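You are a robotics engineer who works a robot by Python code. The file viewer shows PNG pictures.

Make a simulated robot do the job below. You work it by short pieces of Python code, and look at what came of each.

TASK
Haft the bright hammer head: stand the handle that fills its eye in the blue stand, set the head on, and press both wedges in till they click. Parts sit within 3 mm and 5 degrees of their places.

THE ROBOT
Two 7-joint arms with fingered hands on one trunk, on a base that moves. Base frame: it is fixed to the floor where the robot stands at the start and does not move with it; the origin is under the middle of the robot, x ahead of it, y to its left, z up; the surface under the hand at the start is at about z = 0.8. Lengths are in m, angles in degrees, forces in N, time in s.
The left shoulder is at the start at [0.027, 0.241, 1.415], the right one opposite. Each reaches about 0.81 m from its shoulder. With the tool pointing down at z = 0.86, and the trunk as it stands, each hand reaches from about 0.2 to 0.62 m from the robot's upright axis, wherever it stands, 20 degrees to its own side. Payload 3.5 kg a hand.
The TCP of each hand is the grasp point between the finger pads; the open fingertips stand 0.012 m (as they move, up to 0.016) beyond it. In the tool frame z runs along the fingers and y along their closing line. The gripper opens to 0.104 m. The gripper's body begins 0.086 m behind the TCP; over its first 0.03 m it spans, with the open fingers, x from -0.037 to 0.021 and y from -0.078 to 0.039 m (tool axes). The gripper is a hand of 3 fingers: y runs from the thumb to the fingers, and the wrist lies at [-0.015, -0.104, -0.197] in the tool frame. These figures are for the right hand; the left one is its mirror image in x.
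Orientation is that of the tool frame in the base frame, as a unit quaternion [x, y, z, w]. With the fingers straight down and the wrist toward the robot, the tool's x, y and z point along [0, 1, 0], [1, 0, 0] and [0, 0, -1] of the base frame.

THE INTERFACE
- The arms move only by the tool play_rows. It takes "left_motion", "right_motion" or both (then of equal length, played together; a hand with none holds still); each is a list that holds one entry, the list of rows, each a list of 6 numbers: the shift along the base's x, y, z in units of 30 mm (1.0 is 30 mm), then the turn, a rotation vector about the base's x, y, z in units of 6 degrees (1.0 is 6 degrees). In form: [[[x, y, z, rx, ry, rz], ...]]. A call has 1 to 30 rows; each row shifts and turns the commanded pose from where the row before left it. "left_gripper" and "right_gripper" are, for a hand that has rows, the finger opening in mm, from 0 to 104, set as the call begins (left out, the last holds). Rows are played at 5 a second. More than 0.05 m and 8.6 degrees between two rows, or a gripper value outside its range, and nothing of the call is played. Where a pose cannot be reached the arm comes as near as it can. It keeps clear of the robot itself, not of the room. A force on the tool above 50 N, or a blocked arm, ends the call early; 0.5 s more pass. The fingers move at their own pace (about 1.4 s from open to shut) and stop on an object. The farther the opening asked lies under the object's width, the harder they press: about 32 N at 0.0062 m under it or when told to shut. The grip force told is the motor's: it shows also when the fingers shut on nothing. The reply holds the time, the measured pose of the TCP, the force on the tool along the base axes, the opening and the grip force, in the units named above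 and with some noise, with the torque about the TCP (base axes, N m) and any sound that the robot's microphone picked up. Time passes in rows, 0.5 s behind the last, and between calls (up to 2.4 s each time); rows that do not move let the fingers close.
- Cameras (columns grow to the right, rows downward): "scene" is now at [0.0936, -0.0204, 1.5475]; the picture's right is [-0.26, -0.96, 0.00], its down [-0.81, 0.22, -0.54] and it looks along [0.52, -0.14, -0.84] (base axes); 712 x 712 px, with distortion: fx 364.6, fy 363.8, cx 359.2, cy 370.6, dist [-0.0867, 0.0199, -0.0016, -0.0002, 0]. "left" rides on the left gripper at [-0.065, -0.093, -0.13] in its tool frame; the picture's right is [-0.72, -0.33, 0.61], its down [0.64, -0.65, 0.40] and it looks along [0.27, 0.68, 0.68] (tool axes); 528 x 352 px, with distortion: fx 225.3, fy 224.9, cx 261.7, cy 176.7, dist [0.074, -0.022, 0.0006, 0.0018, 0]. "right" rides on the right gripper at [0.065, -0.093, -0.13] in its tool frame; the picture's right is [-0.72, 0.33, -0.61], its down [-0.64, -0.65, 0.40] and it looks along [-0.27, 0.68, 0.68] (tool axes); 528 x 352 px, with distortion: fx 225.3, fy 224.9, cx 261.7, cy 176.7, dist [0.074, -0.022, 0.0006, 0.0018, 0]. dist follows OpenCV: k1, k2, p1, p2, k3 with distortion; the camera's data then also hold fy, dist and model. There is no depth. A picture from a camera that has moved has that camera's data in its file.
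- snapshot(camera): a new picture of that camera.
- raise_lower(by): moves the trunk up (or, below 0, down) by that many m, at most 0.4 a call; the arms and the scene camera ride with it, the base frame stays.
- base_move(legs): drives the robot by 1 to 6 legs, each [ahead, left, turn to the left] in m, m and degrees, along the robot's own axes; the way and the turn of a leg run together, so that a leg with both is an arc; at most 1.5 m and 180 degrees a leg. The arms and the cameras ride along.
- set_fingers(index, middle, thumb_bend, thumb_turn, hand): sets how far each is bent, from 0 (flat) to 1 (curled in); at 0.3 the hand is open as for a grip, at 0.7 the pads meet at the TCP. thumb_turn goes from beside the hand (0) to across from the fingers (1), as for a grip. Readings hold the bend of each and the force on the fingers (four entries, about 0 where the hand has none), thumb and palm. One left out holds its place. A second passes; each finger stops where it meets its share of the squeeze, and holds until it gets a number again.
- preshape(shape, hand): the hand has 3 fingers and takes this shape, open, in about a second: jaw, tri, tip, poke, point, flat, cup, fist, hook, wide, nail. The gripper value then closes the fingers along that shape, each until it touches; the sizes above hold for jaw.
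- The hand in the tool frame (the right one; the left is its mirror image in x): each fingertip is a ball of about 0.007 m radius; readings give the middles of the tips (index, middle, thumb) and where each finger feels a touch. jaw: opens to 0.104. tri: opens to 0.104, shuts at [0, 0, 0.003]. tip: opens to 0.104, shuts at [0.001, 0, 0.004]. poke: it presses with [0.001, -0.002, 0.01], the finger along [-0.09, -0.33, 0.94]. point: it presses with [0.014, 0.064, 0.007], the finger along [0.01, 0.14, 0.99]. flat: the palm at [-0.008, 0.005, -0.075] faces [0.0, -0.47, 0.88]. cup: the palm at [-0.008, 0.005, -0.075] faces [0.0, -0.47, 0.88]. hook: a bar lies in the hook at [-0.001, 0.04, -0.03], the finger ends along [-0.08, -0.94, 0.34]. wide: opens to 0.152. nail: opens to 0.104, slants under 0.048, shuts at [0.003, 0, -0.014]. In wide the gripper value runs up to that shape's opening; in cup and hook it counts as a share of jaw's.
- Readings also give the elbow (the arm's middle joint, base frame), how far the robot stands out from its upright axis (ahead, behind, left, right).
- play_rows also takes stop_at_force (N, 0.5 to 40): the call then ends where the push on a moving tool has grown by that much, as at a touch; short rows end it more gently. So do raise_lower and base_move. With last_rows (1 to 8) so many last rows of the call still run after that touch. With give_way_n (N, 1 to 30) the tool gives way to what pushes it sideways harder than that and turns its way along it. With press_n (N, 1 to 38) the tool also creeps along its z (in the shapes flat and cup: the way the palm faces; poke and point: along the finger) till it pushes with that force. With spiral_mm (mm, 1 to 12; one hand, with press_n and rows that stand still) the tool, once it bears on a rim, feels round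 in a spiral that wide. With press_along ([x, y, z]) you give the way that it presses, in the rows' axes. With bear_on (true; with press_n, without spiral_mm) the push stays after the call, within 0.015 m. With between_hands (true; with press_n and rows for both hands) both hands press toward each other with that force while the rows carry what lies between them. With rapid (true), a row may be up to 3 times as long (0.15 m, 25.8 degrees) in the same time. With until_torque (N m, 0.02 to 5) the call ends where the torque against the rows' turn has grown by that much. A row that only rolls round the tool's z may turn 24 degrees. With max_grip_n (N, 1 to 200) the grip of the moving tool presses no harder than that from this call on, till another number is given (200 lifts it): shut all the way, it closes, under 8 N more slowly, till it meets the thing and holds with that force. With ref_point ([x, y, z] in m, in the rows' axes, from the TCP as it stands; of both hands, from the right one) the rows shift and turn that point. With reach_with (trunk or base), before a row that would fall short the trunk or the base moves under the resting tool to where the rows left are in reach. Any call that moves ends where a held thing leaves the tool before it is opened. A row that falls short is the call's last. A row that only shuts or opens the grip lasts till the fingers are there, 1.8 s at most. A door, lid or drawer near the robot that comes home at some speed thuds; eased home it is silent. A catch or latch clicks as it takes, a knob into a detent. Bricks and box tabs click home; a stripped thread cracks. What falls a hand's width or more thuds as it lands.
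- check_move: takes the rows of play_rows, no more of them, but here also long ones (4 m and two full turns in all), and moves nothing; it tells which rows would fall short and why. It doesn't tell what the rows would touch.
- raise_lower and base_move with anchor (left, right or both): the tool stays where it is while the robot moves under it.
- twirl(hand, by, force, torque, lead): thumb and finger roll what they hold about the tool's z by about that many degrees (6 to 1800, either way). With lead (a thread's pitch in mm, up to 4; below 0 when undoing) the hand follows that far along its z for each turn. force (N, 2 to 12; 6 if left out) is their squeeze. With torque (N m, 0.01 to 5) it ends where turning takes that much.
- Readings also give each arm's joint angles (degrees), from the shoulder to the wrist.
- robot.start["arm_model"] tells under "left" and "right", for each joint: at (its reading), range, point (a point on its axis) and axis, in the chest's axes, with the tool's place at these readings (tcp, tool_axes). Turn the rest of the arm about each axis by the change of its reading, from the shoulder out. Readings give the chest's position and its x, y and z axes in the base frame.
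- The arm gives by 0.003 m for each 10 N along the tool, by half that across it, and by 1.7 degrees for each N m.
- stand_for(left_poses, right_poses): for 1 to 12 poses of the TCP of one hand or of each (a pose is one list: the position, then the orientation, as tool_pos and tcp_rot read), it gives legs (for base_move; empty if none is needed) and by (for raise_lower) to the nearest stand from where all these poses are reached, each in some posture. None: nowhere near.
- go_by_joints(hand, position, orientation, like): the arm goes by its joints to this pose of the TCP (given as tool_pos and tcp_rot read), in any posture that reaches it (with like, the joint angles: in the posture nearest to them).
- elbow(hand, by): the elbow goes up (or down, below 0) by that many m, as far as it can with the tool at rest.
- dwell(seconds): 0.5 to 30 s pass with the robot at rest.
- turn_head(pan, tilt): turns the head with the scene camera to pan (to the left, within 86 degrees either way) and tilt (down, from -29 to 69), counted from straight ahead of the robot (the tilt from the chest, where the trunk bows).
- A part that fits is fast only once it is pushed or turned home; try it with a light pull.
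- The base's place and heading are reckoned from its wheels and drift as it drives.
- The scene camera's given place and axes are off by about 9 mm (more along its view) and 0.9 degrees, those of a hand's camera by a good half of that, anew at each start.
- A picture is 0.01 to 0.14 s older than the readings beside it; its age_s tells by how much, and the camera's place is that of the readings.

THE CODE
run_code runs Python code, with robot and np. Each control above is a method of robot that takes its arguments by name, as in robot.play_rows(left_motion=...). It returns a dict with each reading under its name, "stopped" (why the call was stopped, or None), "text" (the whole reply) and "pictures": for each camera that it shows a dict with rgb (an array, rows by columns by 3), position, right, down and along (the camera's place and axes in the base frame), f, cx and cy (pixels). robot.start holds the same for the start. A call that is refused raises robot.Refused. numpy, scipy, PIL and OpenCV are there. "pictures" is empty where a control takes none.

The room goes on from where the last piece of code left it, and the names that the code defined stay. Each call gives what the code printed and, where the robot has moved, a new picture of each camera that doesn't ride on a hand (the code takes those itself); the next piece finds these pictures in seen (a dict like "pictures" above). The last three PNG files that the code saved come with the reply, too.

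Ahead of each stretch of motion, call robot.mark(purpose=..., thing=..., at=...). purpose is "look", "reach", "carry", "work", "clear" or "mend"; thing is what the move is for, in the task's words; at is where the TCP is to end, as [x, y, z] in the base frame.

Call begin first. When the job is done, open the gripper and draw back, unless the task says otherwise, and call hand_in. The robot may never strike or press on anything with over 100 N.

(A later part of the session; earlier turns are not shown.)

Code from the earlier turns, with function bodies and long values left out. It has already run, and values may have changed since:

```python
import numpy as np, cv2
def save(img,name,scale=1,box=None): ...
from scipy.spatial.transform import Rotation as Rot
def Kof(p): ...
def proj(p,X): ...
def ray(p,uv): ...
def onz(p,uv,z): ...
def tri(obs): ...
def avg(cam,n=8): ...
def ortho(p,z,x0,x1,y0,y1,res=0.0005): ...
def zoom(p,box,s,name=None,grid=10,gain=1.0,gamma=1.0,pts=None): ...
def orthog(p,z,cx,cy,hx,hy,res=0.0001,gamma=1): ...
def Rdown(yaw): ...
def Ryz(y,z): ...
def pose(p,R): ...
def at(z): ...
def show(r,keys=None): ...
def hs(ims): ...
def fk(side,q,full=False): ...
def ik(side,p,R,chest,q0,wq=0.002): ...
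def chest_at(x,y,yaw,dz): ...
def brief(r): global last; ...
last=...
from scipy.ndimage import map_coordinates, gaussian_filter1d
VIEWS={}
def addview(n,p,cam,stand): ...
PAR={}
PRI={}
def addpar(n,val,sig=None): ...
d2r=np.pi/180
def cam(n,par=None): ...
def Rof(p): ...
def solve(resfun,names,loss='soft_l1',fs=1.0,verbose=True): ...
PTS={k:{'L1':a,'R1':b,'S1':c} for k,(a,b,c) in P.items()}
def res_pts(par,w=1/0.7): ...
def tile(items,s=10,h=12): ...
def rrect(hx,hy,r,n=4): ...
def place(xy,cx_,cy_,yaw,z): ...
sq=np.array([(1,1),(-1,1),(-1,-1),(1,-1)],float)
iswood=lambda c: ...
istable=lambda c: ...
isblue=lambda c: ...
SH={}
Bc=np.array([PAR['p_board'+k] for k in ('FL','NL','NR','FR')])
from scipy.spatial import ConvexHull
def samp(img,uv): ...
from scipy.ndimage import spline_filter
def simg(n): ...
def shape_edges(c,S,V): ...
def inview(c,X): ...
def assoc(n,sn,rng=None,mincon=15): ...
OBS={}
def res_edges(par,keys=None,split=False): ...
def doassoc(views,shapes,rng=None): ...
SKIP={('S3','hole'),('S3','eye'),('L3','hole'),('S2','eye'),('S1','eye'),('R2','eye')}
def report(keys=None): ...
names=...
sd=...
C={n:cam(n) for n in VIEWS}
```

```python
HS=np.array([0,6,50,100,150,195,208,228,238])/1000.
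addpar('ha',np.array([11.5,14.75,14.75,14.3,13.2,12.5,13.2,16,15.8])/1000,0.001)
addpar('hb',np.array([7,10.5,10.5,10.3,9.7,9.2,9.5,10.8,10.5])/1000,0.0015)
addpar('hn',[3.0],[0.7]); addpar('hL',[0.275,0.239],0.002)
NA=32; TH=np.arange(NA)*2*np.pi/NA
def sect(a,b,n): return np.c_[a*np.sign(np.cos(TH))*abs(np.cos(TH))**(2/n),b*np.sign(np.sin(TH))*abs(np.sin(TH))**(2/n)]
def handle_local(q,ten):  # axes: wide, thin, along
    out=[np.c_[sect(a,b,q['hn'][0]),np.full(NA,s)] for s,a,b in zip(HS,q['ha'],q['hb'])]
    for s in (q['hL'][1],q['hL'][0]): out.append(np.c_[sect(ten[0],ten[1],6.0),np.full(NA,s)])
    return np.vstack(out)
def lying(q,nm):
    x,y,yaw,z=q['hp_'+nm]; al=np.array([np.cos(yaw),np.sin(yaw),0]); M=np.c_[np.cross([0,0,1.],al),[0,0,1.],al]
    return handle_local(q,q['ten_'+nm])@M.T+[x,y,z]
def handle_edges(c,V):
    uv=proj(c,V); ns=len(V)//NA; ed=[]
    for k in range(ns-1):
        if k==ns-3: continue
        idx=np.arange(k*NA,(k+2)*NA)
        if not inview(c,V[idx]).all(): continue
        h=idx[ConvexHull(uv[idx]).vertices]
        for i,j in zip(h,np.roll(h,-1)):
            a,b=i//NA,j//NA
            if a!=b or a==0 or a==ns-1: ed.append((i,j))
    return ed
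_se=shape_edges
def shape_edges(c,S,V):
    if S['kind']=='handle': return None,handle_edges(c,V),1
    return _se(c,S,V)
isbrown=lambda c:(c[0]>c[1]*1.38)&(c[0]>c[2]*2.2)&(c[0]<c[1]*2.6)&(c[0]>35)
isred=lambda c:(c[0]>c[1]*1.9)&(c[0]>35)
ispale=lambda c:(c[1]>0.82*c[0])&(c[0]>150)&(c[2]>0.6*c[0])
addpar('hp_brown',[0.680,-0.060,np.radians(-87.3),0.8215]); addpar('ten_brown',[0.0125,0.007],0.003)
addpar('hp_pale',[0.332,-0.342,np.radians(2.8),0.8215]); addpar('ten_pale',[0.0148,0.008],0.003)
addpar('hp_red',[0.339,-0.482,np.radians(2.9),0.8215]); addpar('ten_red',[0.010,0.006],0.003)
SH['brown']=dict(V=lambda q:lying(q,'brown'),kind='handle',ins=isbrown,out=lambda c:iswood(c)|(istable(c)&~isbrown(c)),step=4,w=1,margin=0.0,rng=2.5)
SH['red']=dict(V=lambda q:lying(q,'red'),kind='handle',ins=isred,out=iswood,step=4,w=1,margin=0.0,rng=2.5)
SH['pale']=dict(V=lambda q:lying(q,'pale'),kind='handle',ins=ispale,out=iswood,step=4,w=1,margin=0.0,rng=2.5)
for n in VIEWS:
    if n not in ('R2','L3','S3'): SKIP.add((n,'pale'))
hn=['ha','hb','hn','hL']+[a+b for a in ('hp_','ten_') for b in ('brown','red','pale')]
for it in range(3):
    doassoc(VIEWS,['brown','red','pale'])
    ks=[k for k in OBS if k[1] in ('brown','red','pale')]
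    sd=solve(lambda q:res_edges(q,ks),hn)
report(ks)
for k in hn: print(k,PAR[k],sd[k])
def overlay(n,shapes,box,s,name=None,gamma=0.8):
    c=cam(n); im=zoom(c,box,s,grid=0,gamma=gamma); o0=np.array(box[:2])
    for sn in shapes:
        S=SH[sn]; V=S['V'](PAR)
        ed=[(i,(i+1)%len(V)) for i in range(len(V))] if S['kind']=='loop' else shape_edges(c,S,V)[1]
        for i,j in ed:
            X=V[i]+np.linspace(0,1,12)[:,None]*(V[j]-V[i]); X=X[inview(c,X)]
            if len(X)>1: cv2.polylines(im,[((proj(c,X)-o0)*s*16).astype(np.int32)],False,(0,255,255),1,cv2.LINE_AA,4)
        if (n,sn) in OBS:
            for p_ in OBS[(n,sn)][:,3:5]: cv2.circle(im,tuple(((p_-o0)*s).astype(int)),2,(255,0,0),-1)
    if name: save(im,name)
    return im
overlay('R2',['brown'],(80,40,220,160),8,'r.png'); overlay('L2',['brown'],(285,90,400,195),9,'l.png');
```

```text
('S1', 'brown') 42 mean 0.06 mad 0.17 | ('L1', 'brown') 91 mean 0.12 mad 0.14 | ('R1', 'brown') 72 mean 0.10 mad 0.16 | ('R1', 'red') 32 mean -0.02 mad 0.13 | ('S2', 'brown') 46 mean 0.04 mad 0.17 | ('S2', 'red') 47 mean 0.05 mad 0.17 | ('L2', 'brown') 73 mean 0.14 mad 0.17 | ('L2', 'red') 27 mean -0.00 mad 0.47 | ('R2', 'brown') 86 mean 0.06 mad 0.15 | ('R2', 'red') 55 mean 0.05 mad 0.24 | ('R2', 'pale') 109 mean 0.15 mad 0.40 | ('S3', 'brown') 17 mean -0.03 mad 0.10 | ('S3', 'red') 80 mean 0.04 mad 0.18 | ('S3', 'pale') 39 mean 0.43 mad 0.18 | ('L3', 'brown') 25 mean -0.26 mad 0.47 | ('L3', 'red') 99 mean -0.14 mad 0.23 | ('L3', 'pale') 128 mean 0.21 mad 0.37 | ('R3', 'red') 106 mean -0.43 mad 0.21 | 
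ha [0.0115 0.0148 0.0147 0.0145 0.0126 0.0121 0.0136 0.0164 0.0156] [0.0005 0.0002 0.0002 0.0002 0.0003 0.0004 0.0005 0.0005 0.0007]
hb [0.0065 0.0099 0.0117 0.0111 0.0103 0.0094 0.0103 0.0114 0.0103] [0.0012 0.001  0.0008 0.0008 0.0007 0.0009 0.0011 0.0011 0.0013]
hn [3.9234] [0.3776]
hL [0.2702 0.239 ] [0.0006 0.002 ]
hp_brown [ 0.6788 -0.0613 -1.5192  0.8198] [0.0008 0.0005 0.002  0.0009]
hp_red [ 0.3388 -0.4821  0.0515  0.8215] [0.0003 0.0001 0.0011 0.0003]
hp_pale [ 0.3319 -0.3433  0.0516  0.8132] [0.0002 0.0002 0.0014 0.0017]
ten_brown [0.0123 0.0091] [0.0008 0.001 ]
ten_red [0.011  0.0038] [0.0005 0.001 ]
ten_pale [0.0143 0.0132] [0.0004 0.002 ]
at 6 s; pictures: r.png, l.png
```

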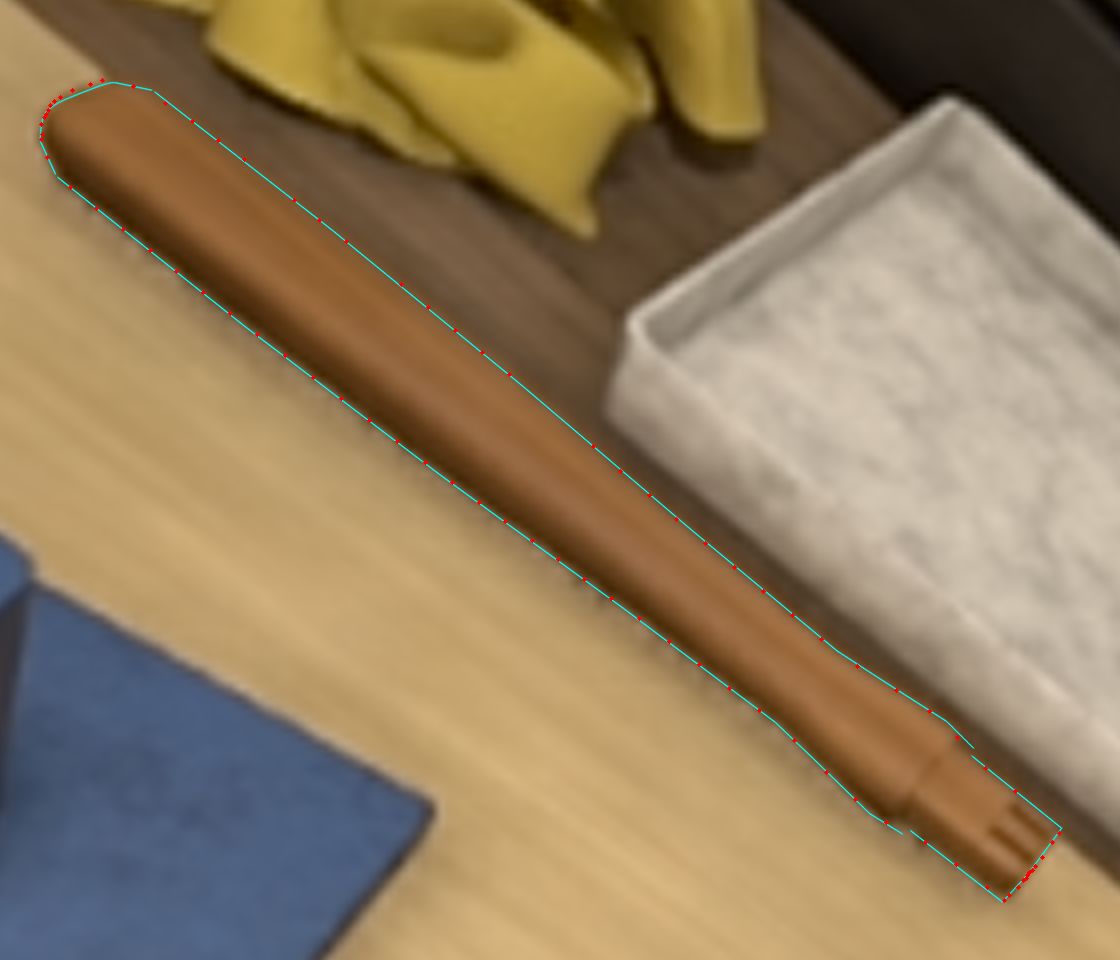

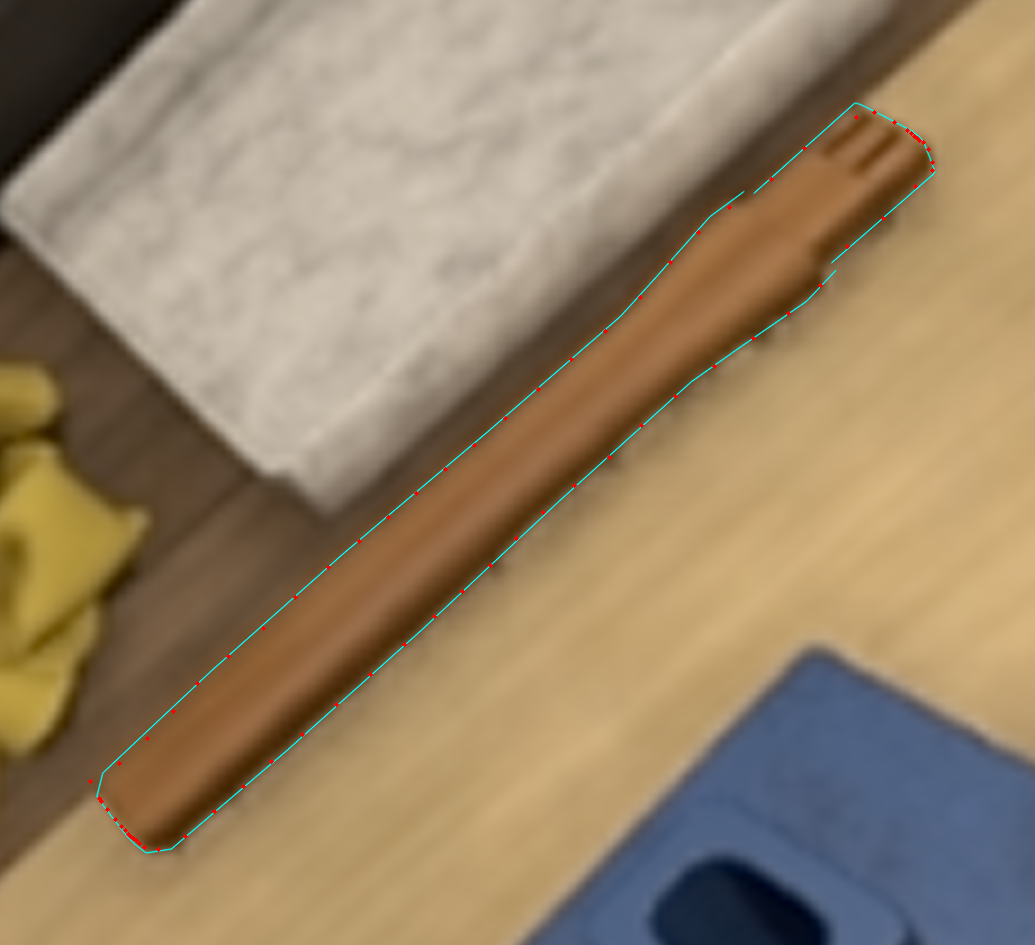

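```python
from scipy.interpolate import PchipInterpolator
def cur(side='left',r=None):
    r=r or last
    return np.array(r[side+'_tool_pos'],float),Rot.from_quat(r[side+'_tcp_rot']).as_matrix()
def path_rows(p0,R0,wps,n=None,vmax=0.032,wmax=6.5,ease=True):
    Ps=[np.array(p0,float)]+[np.array(w[0],float) for w in wps]; Rs=[R0]+[w[1] for w in wps]
    rv=np.array([Rot.from_matrix(R@R0.T).as_rotvec() for R in Rs]); Ps=np.array(Ps)
    d=np.maximum(np.linalg.norm(np.diff(Ps,axis=0),axis=1)/vmax,[np.degrees(Rot.from_matrix(b@a.T).magnitude())/wmax for a,b in zip(Rs,Rs[1:])])
    s=np.r_[0,np.cumsum(np.maximum(d,1e-6))]
    fp=PchipInterpolator(s,Ps); fr=PchipInterpolator(s,rv)
    if n is None: n=int(np.ceil(s[-1]))+(2 if ease else 0)
    w=np.ones(n)
    if ease and n>=5: w[0]=w[-1]=0.3; w[1]=w[-2]=0.75
    t=np.r_[0,np.cumsum(w)]/w.sum()*s[-1]
    X=fp(t); Q=[Rot.from_rotvec(x) for x in fr(t)]
    return [list(map(float,np.r_[(X[i+1]-X[i])/0.03,np.degrees((Q[i+1]*Q[i].inv()).as_rotvec())/6])) for i in range(n)]
def play(rows,grip=None,side='left',**kw):
    a={side+'_motion':[rows]}
    if grip is not None: a[side+'_gripper']=grip
    r=robot.play_rows(**a,**kw); brief(r); return r
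def hpt(s):
    x,y,yaw,z=PAR['hp_brown']; return np.array([x+s*np.cos(yaw),y+s*np.sin(yaw),z])
G=hpt(0.135); gyaw=np.degrees(PAR['hp_brown'][2])+90; print(G,gyaw)
p0,R0_=cur()
tgt=np.array([G[0]-0.001,G[1],0.872])
rows=path_rows(p0,R0_,[([0.60,-0.222,0.945],Rdown(-3)),(tgt,Rdown(gyaw))])
print(len(rows)); c=robot.check_move(left_motion=[rows]); print(c['text'])
```

```text
[ 0.6857 -0.1962  0.8198] 2.9561464670203463
12
every row is in reach
left fingertips at the last pose, as now bent (base frame): [[0.742, -0.199, 0.868], [0.742, -0.181, 0.867], [0.625, -0.199, 0.869]]
at 6 s; pictures: scene
```

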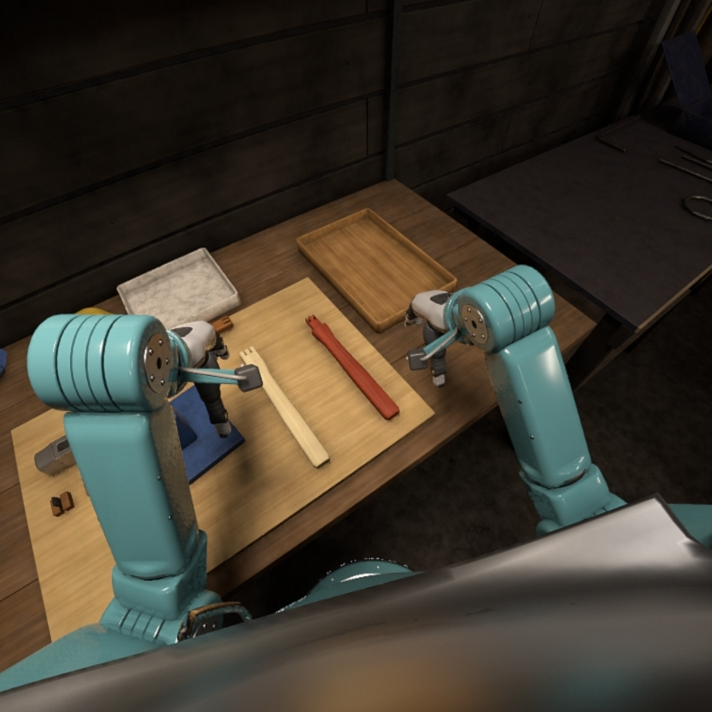

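```python
robot.mark(purpose='reach',thing='brown handle',at=list(map(float,G+[0,0,0.004])))
r=play(rows,grip=40)
L4=avg('left');S4=avg('scene'); T4=cur()
save(L4['rgb'],'l.png',2)
```

```text
time_s: 9.2
left_tool_pos: [0.6842, -0.1962, 0.8699]
left_tcp_rot: [0.688, 0.725, 0.0, -0.002]
left_contact_force: [0.0, -0.1, -0.2]
left_ft_torque: [-0.04, -0.04, 0.02]
left_finger_gap: 0.0406
left_grasp_force: 0.1
left_shape: jaw
left_bend: [0.55, 0.55, 0.53, 1.0]
left_finger forces: [0.1, 0.0, 0.0, 0.1, 0.0, 0.0]
left_fingertips: [[-0.0055, 0.0267, 0.004], [0.0106, 0.027, 0.0043], [0.0003, -0.0275, 0.0022]]
left_joint angles: [41.4, 12.2, -20.9, 75.6, -0.1, -76.4, 37.6]
left_elbow: [0.3482, -0.0418, 1.0162]
left joints allow a turn about the tool's z of: [90.0, -60.0]
robot x, y, heading: [0.0223, -0.2406, -17.9]
chest position: [0.0536, -0.2511, 1.2441]
chest axes: [[0.9469, -0.3061, -0.0983], [0.3076, 0.9515, 0.0], [0.0935, -0.0303, 0.9952]]
at 9 s; pictures: scene, l.png
```

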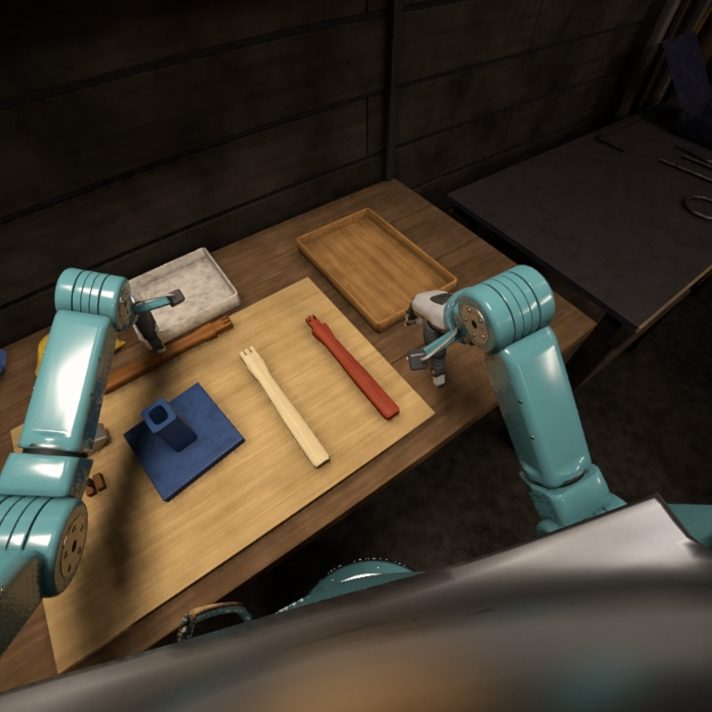

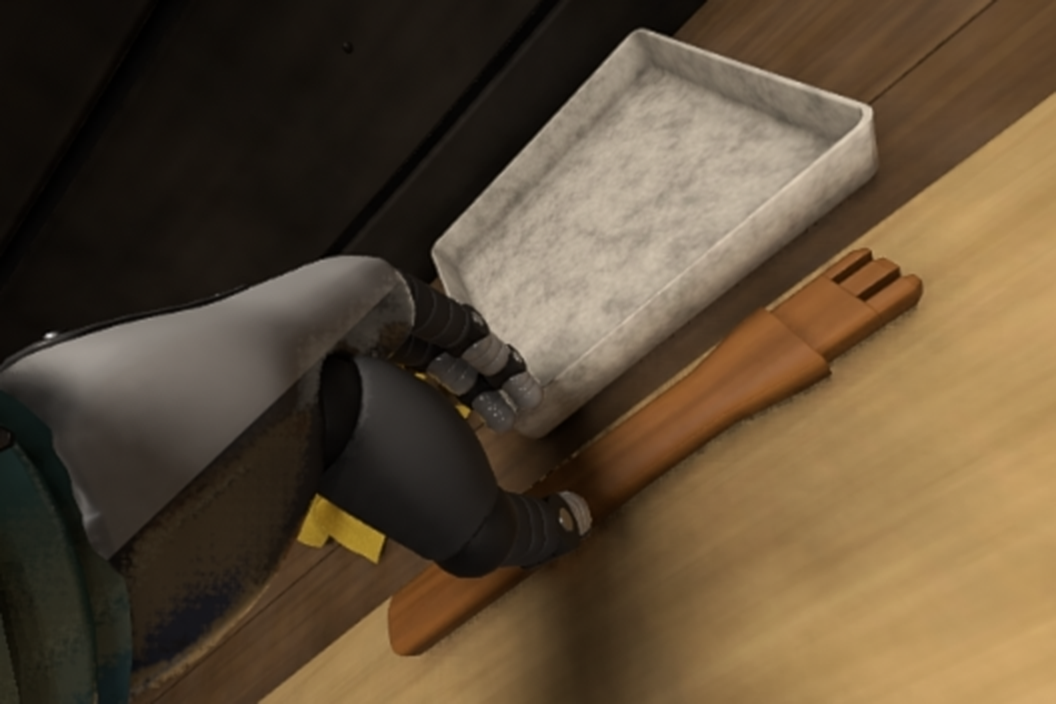

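```python
def newview(n,p,camn):
    addview(n,p,camn,'C'); addpar('v_'+n,np.zeros(6),[.0004]*3+[.06*d2r]*3)
newview('L4',L4,'left'); newview('S4',S4,'scene')
SKIP|={('L4','pale'),('S4','pale'),('S4','eye'),('L4','eye'),('L4','hole'),('L4','plate'),('L4','red')}
for k in list(OBS):
    if k[1]=='pale': del OBS[k]
HS[-1]=0.234; HS[-2]=0.224; HS[-3]=0.205; HS[-4]=0.19; PAR['hL'][:]=PRI['hL'][:]=[0.270,0.234]
names=['m_scene','m_left','m_right','stA','stB','zb','board','stand','plate','hole','head','eye','ha','hb','hn','hL','hp_brown','ten_brown','hp_red','ten_red']
for it in range(3):
    doassoc(['L4','S4'],['board','plate','hole','brown','red'],rng=[5,None,None][it]); doassoc(['L1','R1','L2','R2','R3','L3','S3'],['brown','red'])
    sd=solve(res_edges,names+['v_'+n for n in VIEWS])
report([k for k in OBS if k[0] in('L4','S4')])
for k in names+['v_L4','v_S4']: print(k,PAR[k],sd[k])
im=overlay('L4',['brown','board'],(180,100,480,340),4)
c=cam('L4'); tips=T4[0]+np.array(last['left_fingertips'])@T4[1].T
for t in tips:
    uv=proj(c,t)[0]; rad=0.007/np.linalg.norm(t-c['position'])*225*4
    cv2.circle(im,tuple(((uv-[180,100])*4).astype(int)),int(rad),(0,255,0),1)
save(im,'l.png')
print('tray rim NR',tri([(cam('L4'),(435.5,54.5)),(cam('R2'),(234.3,143.6)),(cam('S4'),(240,295.5)),(cam('L2'),(382.5,81))]))
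print('tray rim FR',tri([(cam('L4'),(320,14.5)),(cam('R2'),(257.7,107.6)),(cam('S4'),(205,248.5)),(cam('L2'),(337,61))]))
```

```text
('L4', 'board') 23 mean -0.00 mad 0.07 | ('L4', 'brown') 116 mean -0.15 mad 0.55 | ('S4', 'board') 92 mean -0.10 mad 0.09 | ('S4', 'plate') 58 mean 0.18 mad 0.25 | ('S4', 'hole') 23 mean 0.02 mad 0.14 | ('S4', 'brown') 56 mean 0.06 mad 0.24 | ('S4', 'red') 80 mean 0.15 mad 0.12 | 
m_scene [-0.0024  0.      0.0036  0.0024  0.0215 -0.0045] [0.0018 0.002  0.0027 0.0013 0.002  0.0025]
m_left [-0.0004 -0.0019 -0.0017  0.0014 -0.0059  0.0049] [0.0019 0.0017 0.0026 0.002  0.0018 0.0021]
m_right [-0.0017  0.0015 -0.005  -0.0055 -0.0015 -0.0009] [0.002  0.0019 0.0027 0.0023 0.0018 0.0021]
stA [ 0.0001  0.0026 -0.0025] [0.0012 0.0012 0.0013]
stB [ 0.0006 -0.0008 -0.0028] [0.0009 0.001  0.0012]
zb [0.8122] [0.0028]
board [ 0.499  -0.2177  0.0528  0.2091  0.3185] [0.002  0.0016 0.0029 0.0005 0.0007]
stand [ 0.4969 -0.1661  0.1904] [0.0019 0.0016 0.0033]
plate [0.0745 0.0141] [0.0002 0.0006]
hole [0.0156 0.0115 0.0082 0.9068] [0.0002 0.0001 0.0006 0.0027]
head [0.5739 0.0021 1.6336] [0.0019 0.0017 0.0294]
eye [0.0133 0.0077 0.8493] [0.0002 0.0002 0.0029]
ha [0.0117 0.0151 0.0151 0.0149 0.013  0.0128 0.0142 0.0166 0.0165] [0.0006 0.0003 0.0002 0.0003 0.0003 0.0004 0.0005 0.0005 0.0006]
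hb [0.0075 0.0096 0.0114 0.0108 0.0102 0.0089 0.0095 0.0108 0.0109] [0.0009 0.0009 0.0008 0.0008 0.0008 0.0009 0.0011 0.0011 0.0013]
hn [3.5428] [0.3226]
hL [0.2689 0.234 ] [0.0008 0.002 ]
hp_brown [ 0.6758 -0.0613 -1.5155  0.8222] [0.0019 0.0018 0.0031 0.0028]
ten_brown [0.0134 0.0088] [0.0003 0.0006]
hp_red [ 0.3382 -0.4813  0.0527  0.8227] [0.0024 0.0018 0.003  0.0028]
ten_red [0.0108 0.0047] [0.0004 0.0009]
v_L4 [ 0.0002  0.0001  0.0001 -0.     -0.0002 -0.0002] [0.0004 0.0004 0.0004 0.001  0.001  0.0008]
v_S4 [-0.     -0.0001  0.     -0.0002  0.     -0.    ] [0.0004 0.0004 0.0003 0.0007 0.0007 0.0008]
tray rim NR (array([ 0.7498, -0.3721,  0.8257]), [array([0.6, 3.2]), array([0. , 1.8]), array([-2.2, -2.2]), array([0.1, 0.1])])
tray rim FR (array([ 0.9318, -0.3612,  0.8315]), [array([-0.2, -0.2]), array([-0.7,  0.9]), array([-0.6, -0.5]), array([-0.1, -0.5])])
at 9 s; pictures: l.png
```

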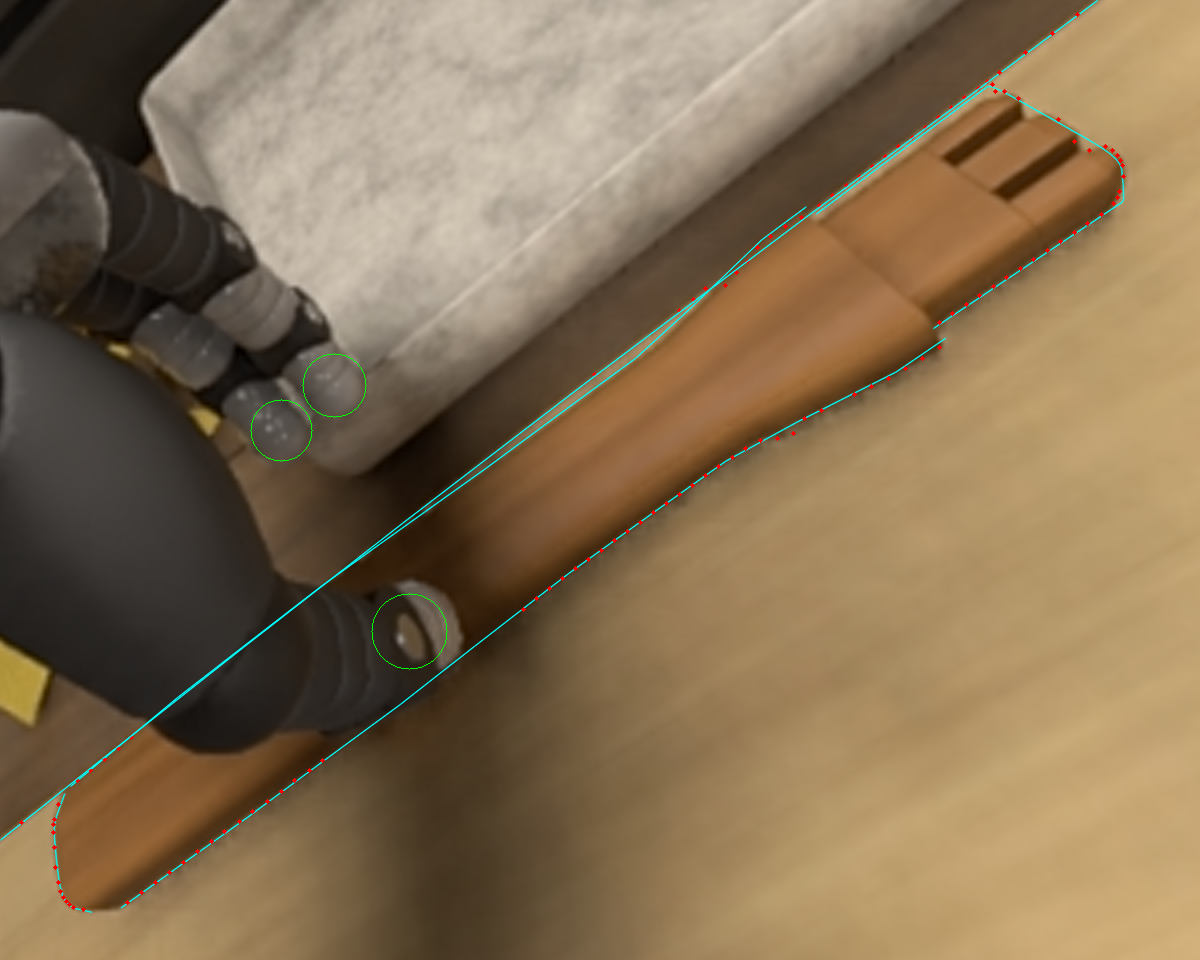

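```python
save(orthog(cam('L4'),0.8292,0.69,-0.305,0.03,0.04,0.00007),'a.png')
for z in (0.83,0.835,0.84):
    print(z,'L4',onz(cam('L4'),[(280,186),(330,143.5),(380,101.5)],z)[:,:2].ravel(),'R2',onz(cam('R2'),[(180,100.3),(210,125.3)],z)[:,:2].ravel())
print('tray foot',onz(cam('L4'),[(280,211),(330,171),(410,105)],0.81)[:,:2].ravel())
save(np.vstack([orthog(cam(n),0.835,0.72,-0.24,0.035,0.14,0.00025) for n in ('L4','L2','R2','S4')]),'l.png')
```

```text
0.83 L4 [ 0.7386 -0.2048  0.7426 -0.2686  0.7458 -0.3218] R2 [ 0.7362 -0.2156  0.7407 -0.2978]
0.835 L4 [ 0.7345 -0.2066  0.7384 -0.2685  0.7415 -0.3202] R2 [ 0.731  -0.217   0.7354 -0.2981]
0.84 L4 [ 0.7304 -0.2084  0.7342 -0.2685  0.7372 -0.3186] R2 [ 0.7258 -0.2183  0.7302 -0.2984]
tray foot [ 0.7274 -0.1852  0.7311 -0.2522  0.7384 -0.3395]
at 9 s; pictures: a.png, l.png
```

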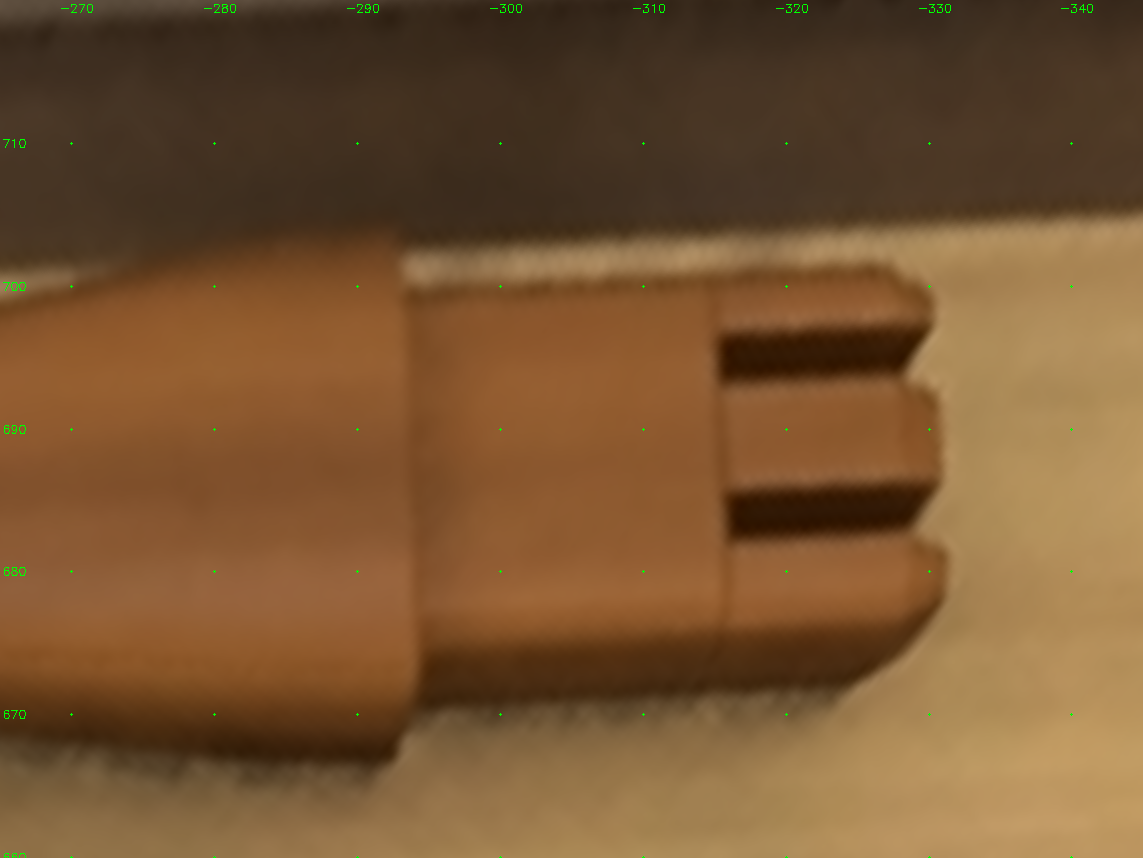

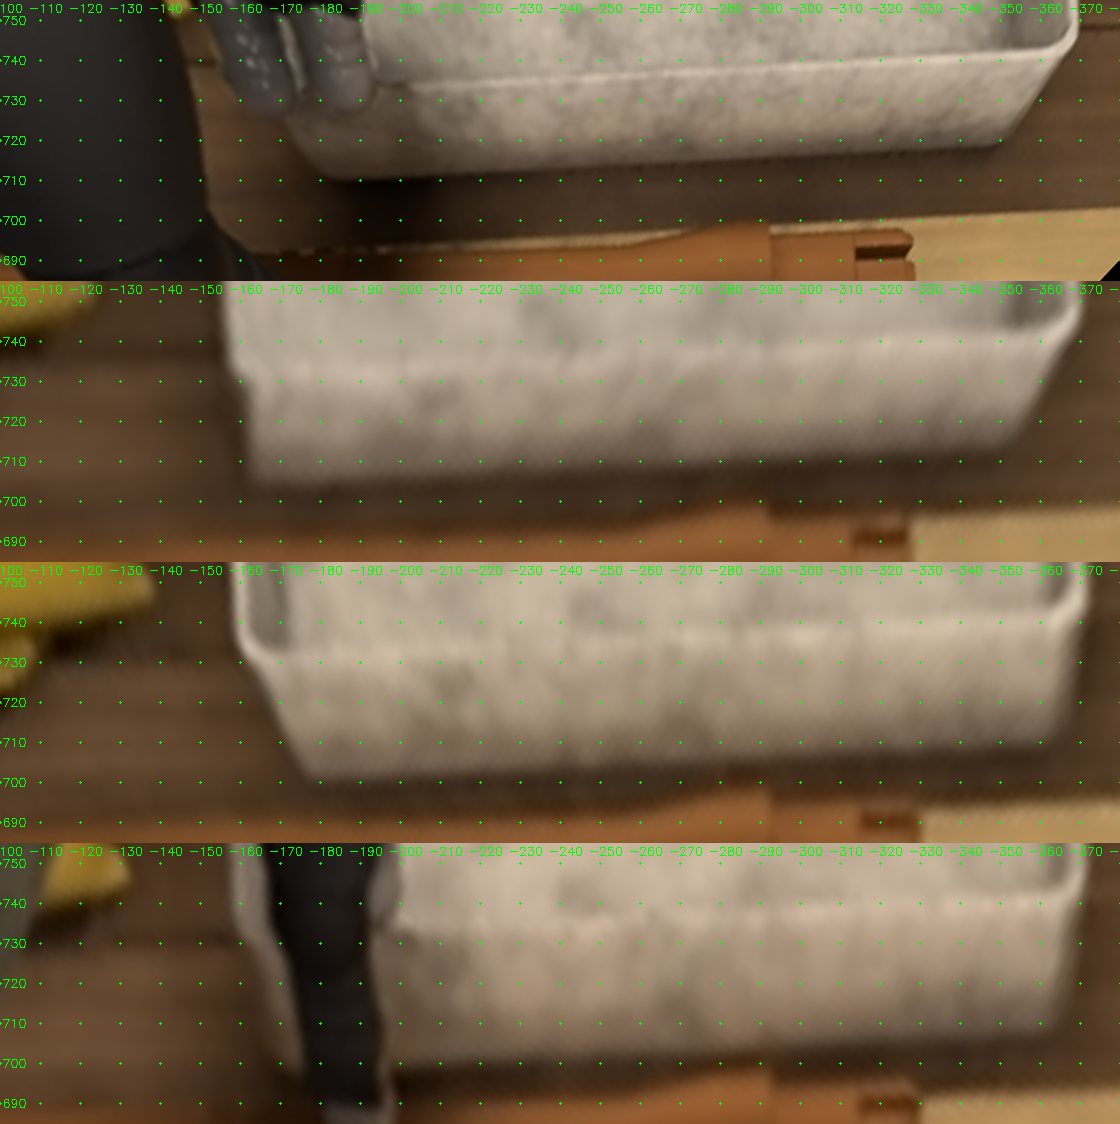

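```python
G=hpt(0.135); p0,R0_=cur(); tgt=np.array([G[0],G[1],0.8262]); print(G)
rows=path_rows(p0,R0_,[(tgt,Rdown(np.degrees(PAR['hp_brown'][2])+90))],n=6)
r=play(rows,stop_at_force=4)
L5=avg('left',4); T5=cur(); save(L5['rgb'],'l.png',2)
if r['stopped'] is None:
    r=play([[0]*6]*3,grip=0)
    L6=avg('left'); T6=cur(); save(L6['rgb'],'r.png',2)
```

```text
[ 0.6833 -0.1961  0.8222]
time_s: 11.4
left_tool_pos: [0.6837, -0.1964, 0.8265]
left_tcp_rot: [0.688, 0.725, 0.0, -0.002]
left_contact_force: [-0.4, -1.1, 1.6]
left_ft_torque: [-0.01, 0.03, -0.02]
left_finger_gap: 0.0408
left_grasp_force: 0.0
left_shape: jaw
left_bend: [0.55, 0.55, 0.53, 1.0]
left_finger forces: [0.1, 0.1, 0.0, 0.0, 1.4, 0.0]
left_fingertips: [[-0.0055, 0.0267, 0.004], [0.0106, 0.027, 0.0043], [0.0003, -0.0275, 0.0022]]
left_touch: [-, -, [-0.0038, -0.0314, 0.0116]]
left_joint angles: [39.7, 11.1, -21.5, 69.1, -1.8, -68.8, 39.2]
left_elbow: [0.3435, -0.0417, 1.0132]
left joints allow a turn about the tool's z of: [80.0, -50.0]
robot x, y, heading: [0.0223, -0.2406, -17.9]
chest position: [0.0535, -0.251, 1.2442]
chest axes: [[0.9469, -0.3061, -0.0982], [0.3076, 0.9515, 0.0], [0.0934, -0.0302, 0.9952]]
time_s: 12.5
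left_tool_pos: [0.6855, -0.1957, 0.8261]
left_tcp_rot: [0.688, 0.725, 0.001, -0.001]
left_contact_force: [1.9, 0.8, 1.1]
left_mean force: [1.27, 0.25, 1.33]
left_ft_torque: [0.0, -0.05, 0.03]
left_finger_gap: 0.0323
left_grasp_force: 5.5
left_shape: jaw
left_bend: [0.59, 0.58, 0.58, 1.0]
left_finger forces: [2.9, 0.1, 0.0, 0.1, 0.5, 0.0]
left_fingertips: [[-0.0066, 0.022, 0.0045], [0.0121, 0.0214, 0.0041], [-0.0003, -0.0197, 0.0025]]
left_touch: [[-0.0098, 0.0233, 0.0114], -, [0.0, -0.0133, 0.0022]]
left_joint angles: [39.7, 11.2, -21.4, 69.1, -1.9, -68.6, 39.3]
left_elbow: [0.3435, -0.0417, 1.0132]
left joints allow a turn about the tool's z of: [80.0, -50.0]
robot x, y, heading: [0.0223, -0.2406, -17.9]
chest position: [0.0537, -0.2511, 1.2441]
chest axes: [[0.9469, -0.3061, -0.0984], [0.3076, 0.9515, 0.0], [0.0936, -0.0303, 0.9951]]
at 12 s; pictures: scene, l.png, r.png
```

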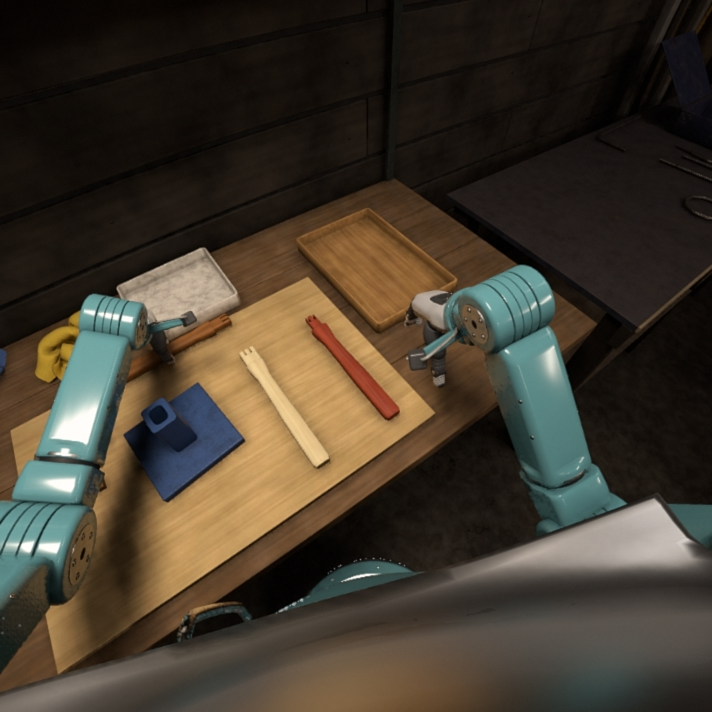

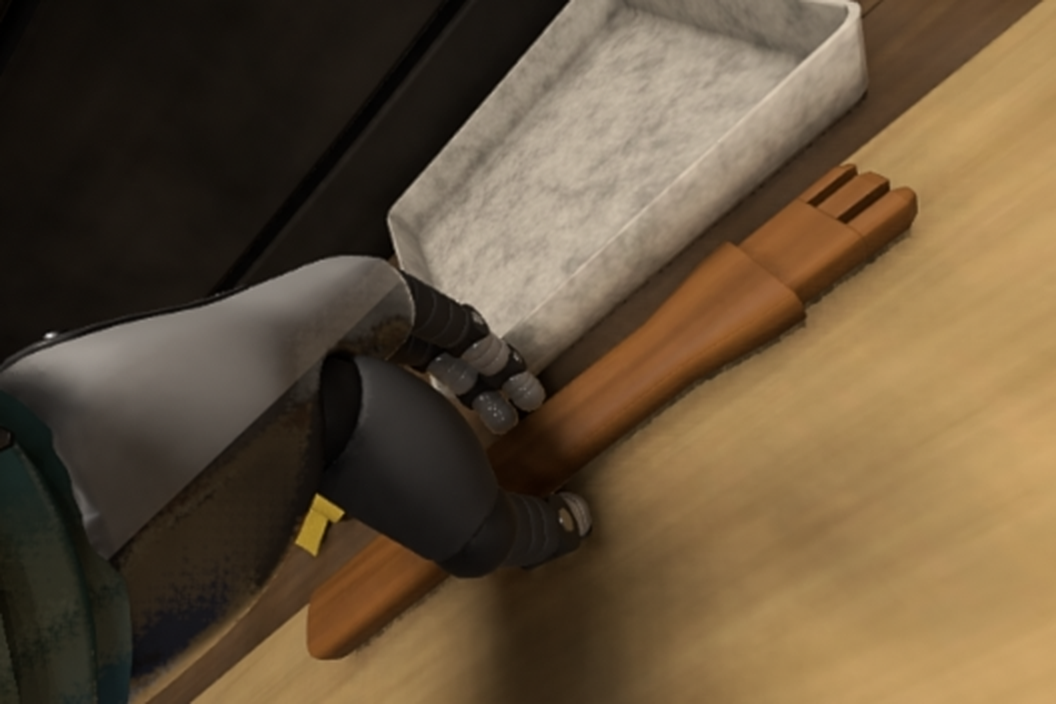

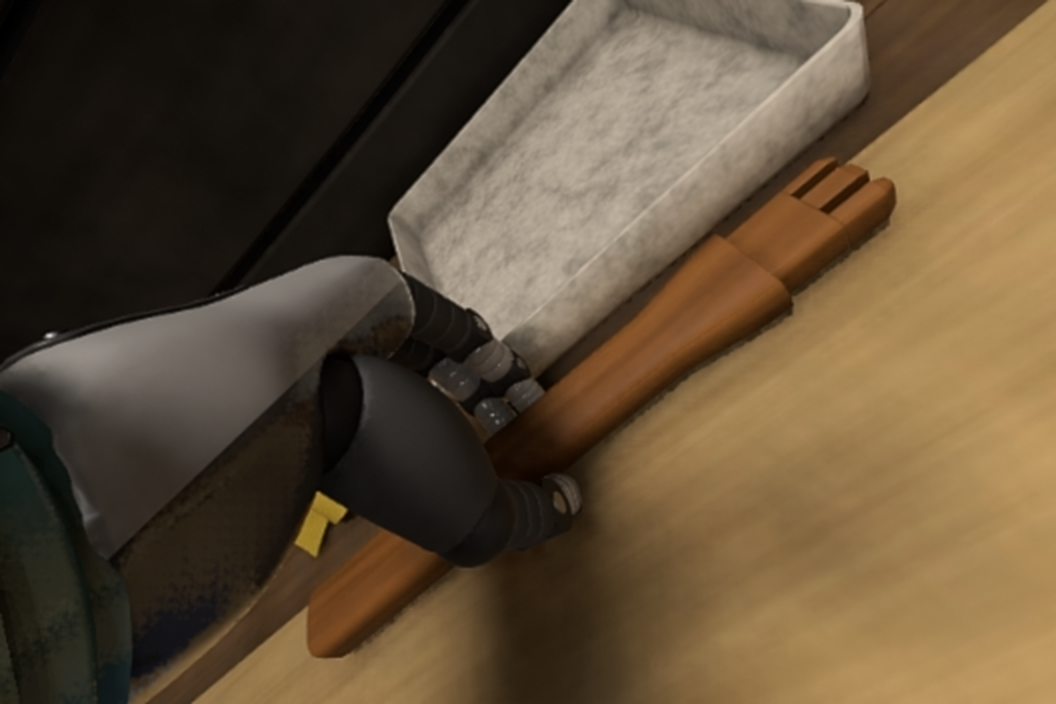

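```python
r=robot.dwell(seconds=0.5); brief(r)
L6=avg('left'); T6=cur(); save(L6['rgb'],'l.png',2)
```

```text
time_s: 13.0
left_tool_pos: [0.6854, -0.1957, 0.8261]
left_tcp_rot: [0.688, 0.725, 0.001, -0.001]
left_contact_force: [2.7, 0.0, 1.7]
left_mean force: [2.33, 0.02, 1.48]
left_ft_torque: [0.01, -0.09, 0.02]
left_finger_gap: 0.0319
left_grasp_force: 4.6
left_shape: jaw
left_bend: [0.58, 0.58, 0.58, 1.0]
left_finger forces: [3.0, 0.0, 0.0, 0.1, 0.5, 0.0]
left_fingertips: [[-0.0066, 0.022, 0.0045], [0.0121, 0.0214, 0.0041], [-0.0003, -0.0197, 0.0025]]
left_touch: [[-0.0098, 0.023, 0.0109], -, [0.0002, -0.0127, 0.0019]]
left_joint angles: [39.6, 11.1, -21.4, 69.2, -1.9, -68.6, 39.3]
left_elbow: [0.3435, -0.0417, 1.0132]
robot x, y, heading: [0.0223, -0.2406, -17.9]
chest position: [0.0537, -0.251, 1.2441]
chest axes: [[0.9469, -0.3061, -0.0984], [0.3076, 0.9515, 0.0], [0.0936, -0.0302, 0.9951]]
at 13 s; pictures: scene, l.png
```

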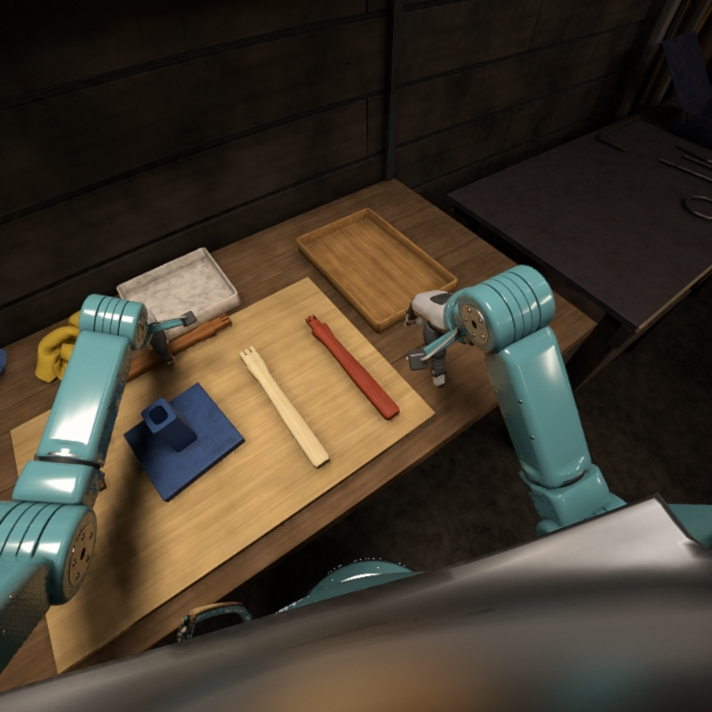

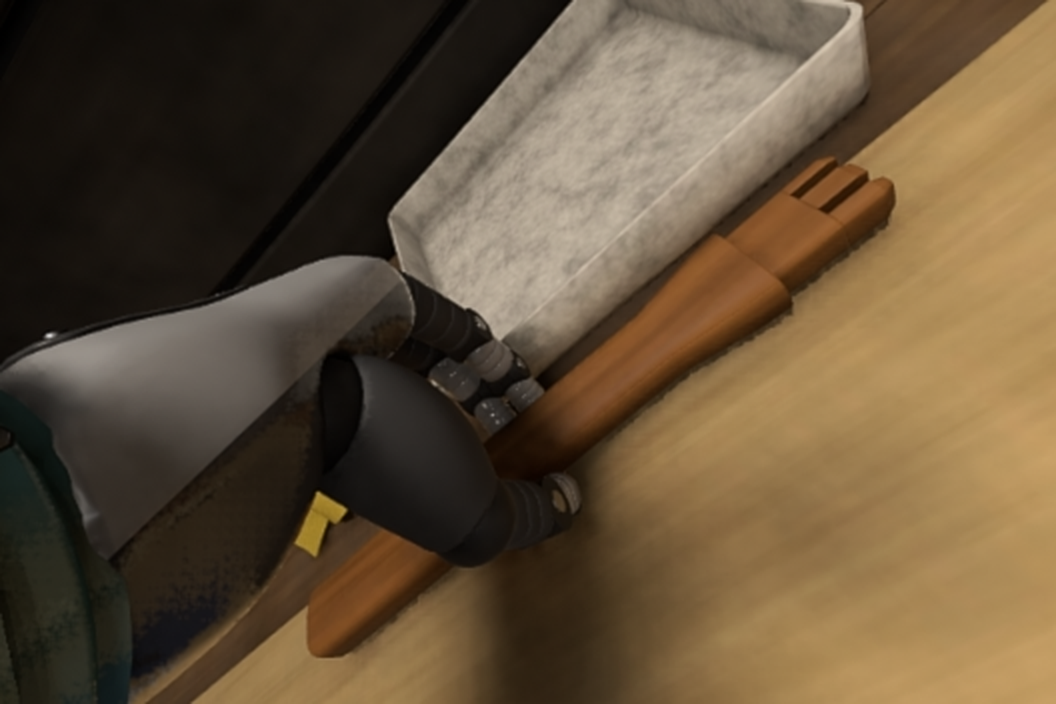

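```python
r=play([[-0.03,0,0.07,0,0,0]]+[[0]*6]*4,grip=0)
L6=avg('left'); T6=cur(); save(L6['rgb'],'l.png',2)
```

```text
time_s: 14.4
left_tool_pos: [0.6826, -0.1958, 0.8287]
left_tcp_rot: [0.688, 0.726, 0.001, -0.002]
left_contact_force: [0.0, 0.2, -0.4]
left_mean force: [-0.03, 0.08, -0.73]
left_ft_torque: [-0.02, 0.01, 0.01]
left_finger_gap: 0.0255
left_grasp_force: 15.4
left_shape: jaw
left_bend: [0.61, 0.6, 0.6, 1.0]
left_finger forces: [6.9, 3.6, 0.0, 0.1, 10.7, 0.0]
left_fingertips: [[-0.0055, 0.0192, 0.0034], [0.0109, 0.02, 0.0041], [-0.0009, -0.0186, 0.0021]]
left_touch: [[-0.0058, 0.0143, 0.0038], [0.0115, 0.0153, 0.0043], [0.0, -0.0125, 0.0022]]
left_joint angles: [39.4, 11.2, -21.4, 70.1, -1.8, -69.4, 39.2]
left_elbow: [0.3402, -0.0373, 1.0065]
left joints allow a turn about the tool's z of: [80.0, -60.0]
robot x, y, heading: [0.0223, -0.2406, -17.9]
chest position: [0.0537, -0.251, 1.2441]
chest axes: [[0.9469, -0.3061, -0.0984], [0.3076, 0.9515, 0.0], [0.0936, -0.0302, 0.9951]]
at 14 s; pictures: scene, l.png
```

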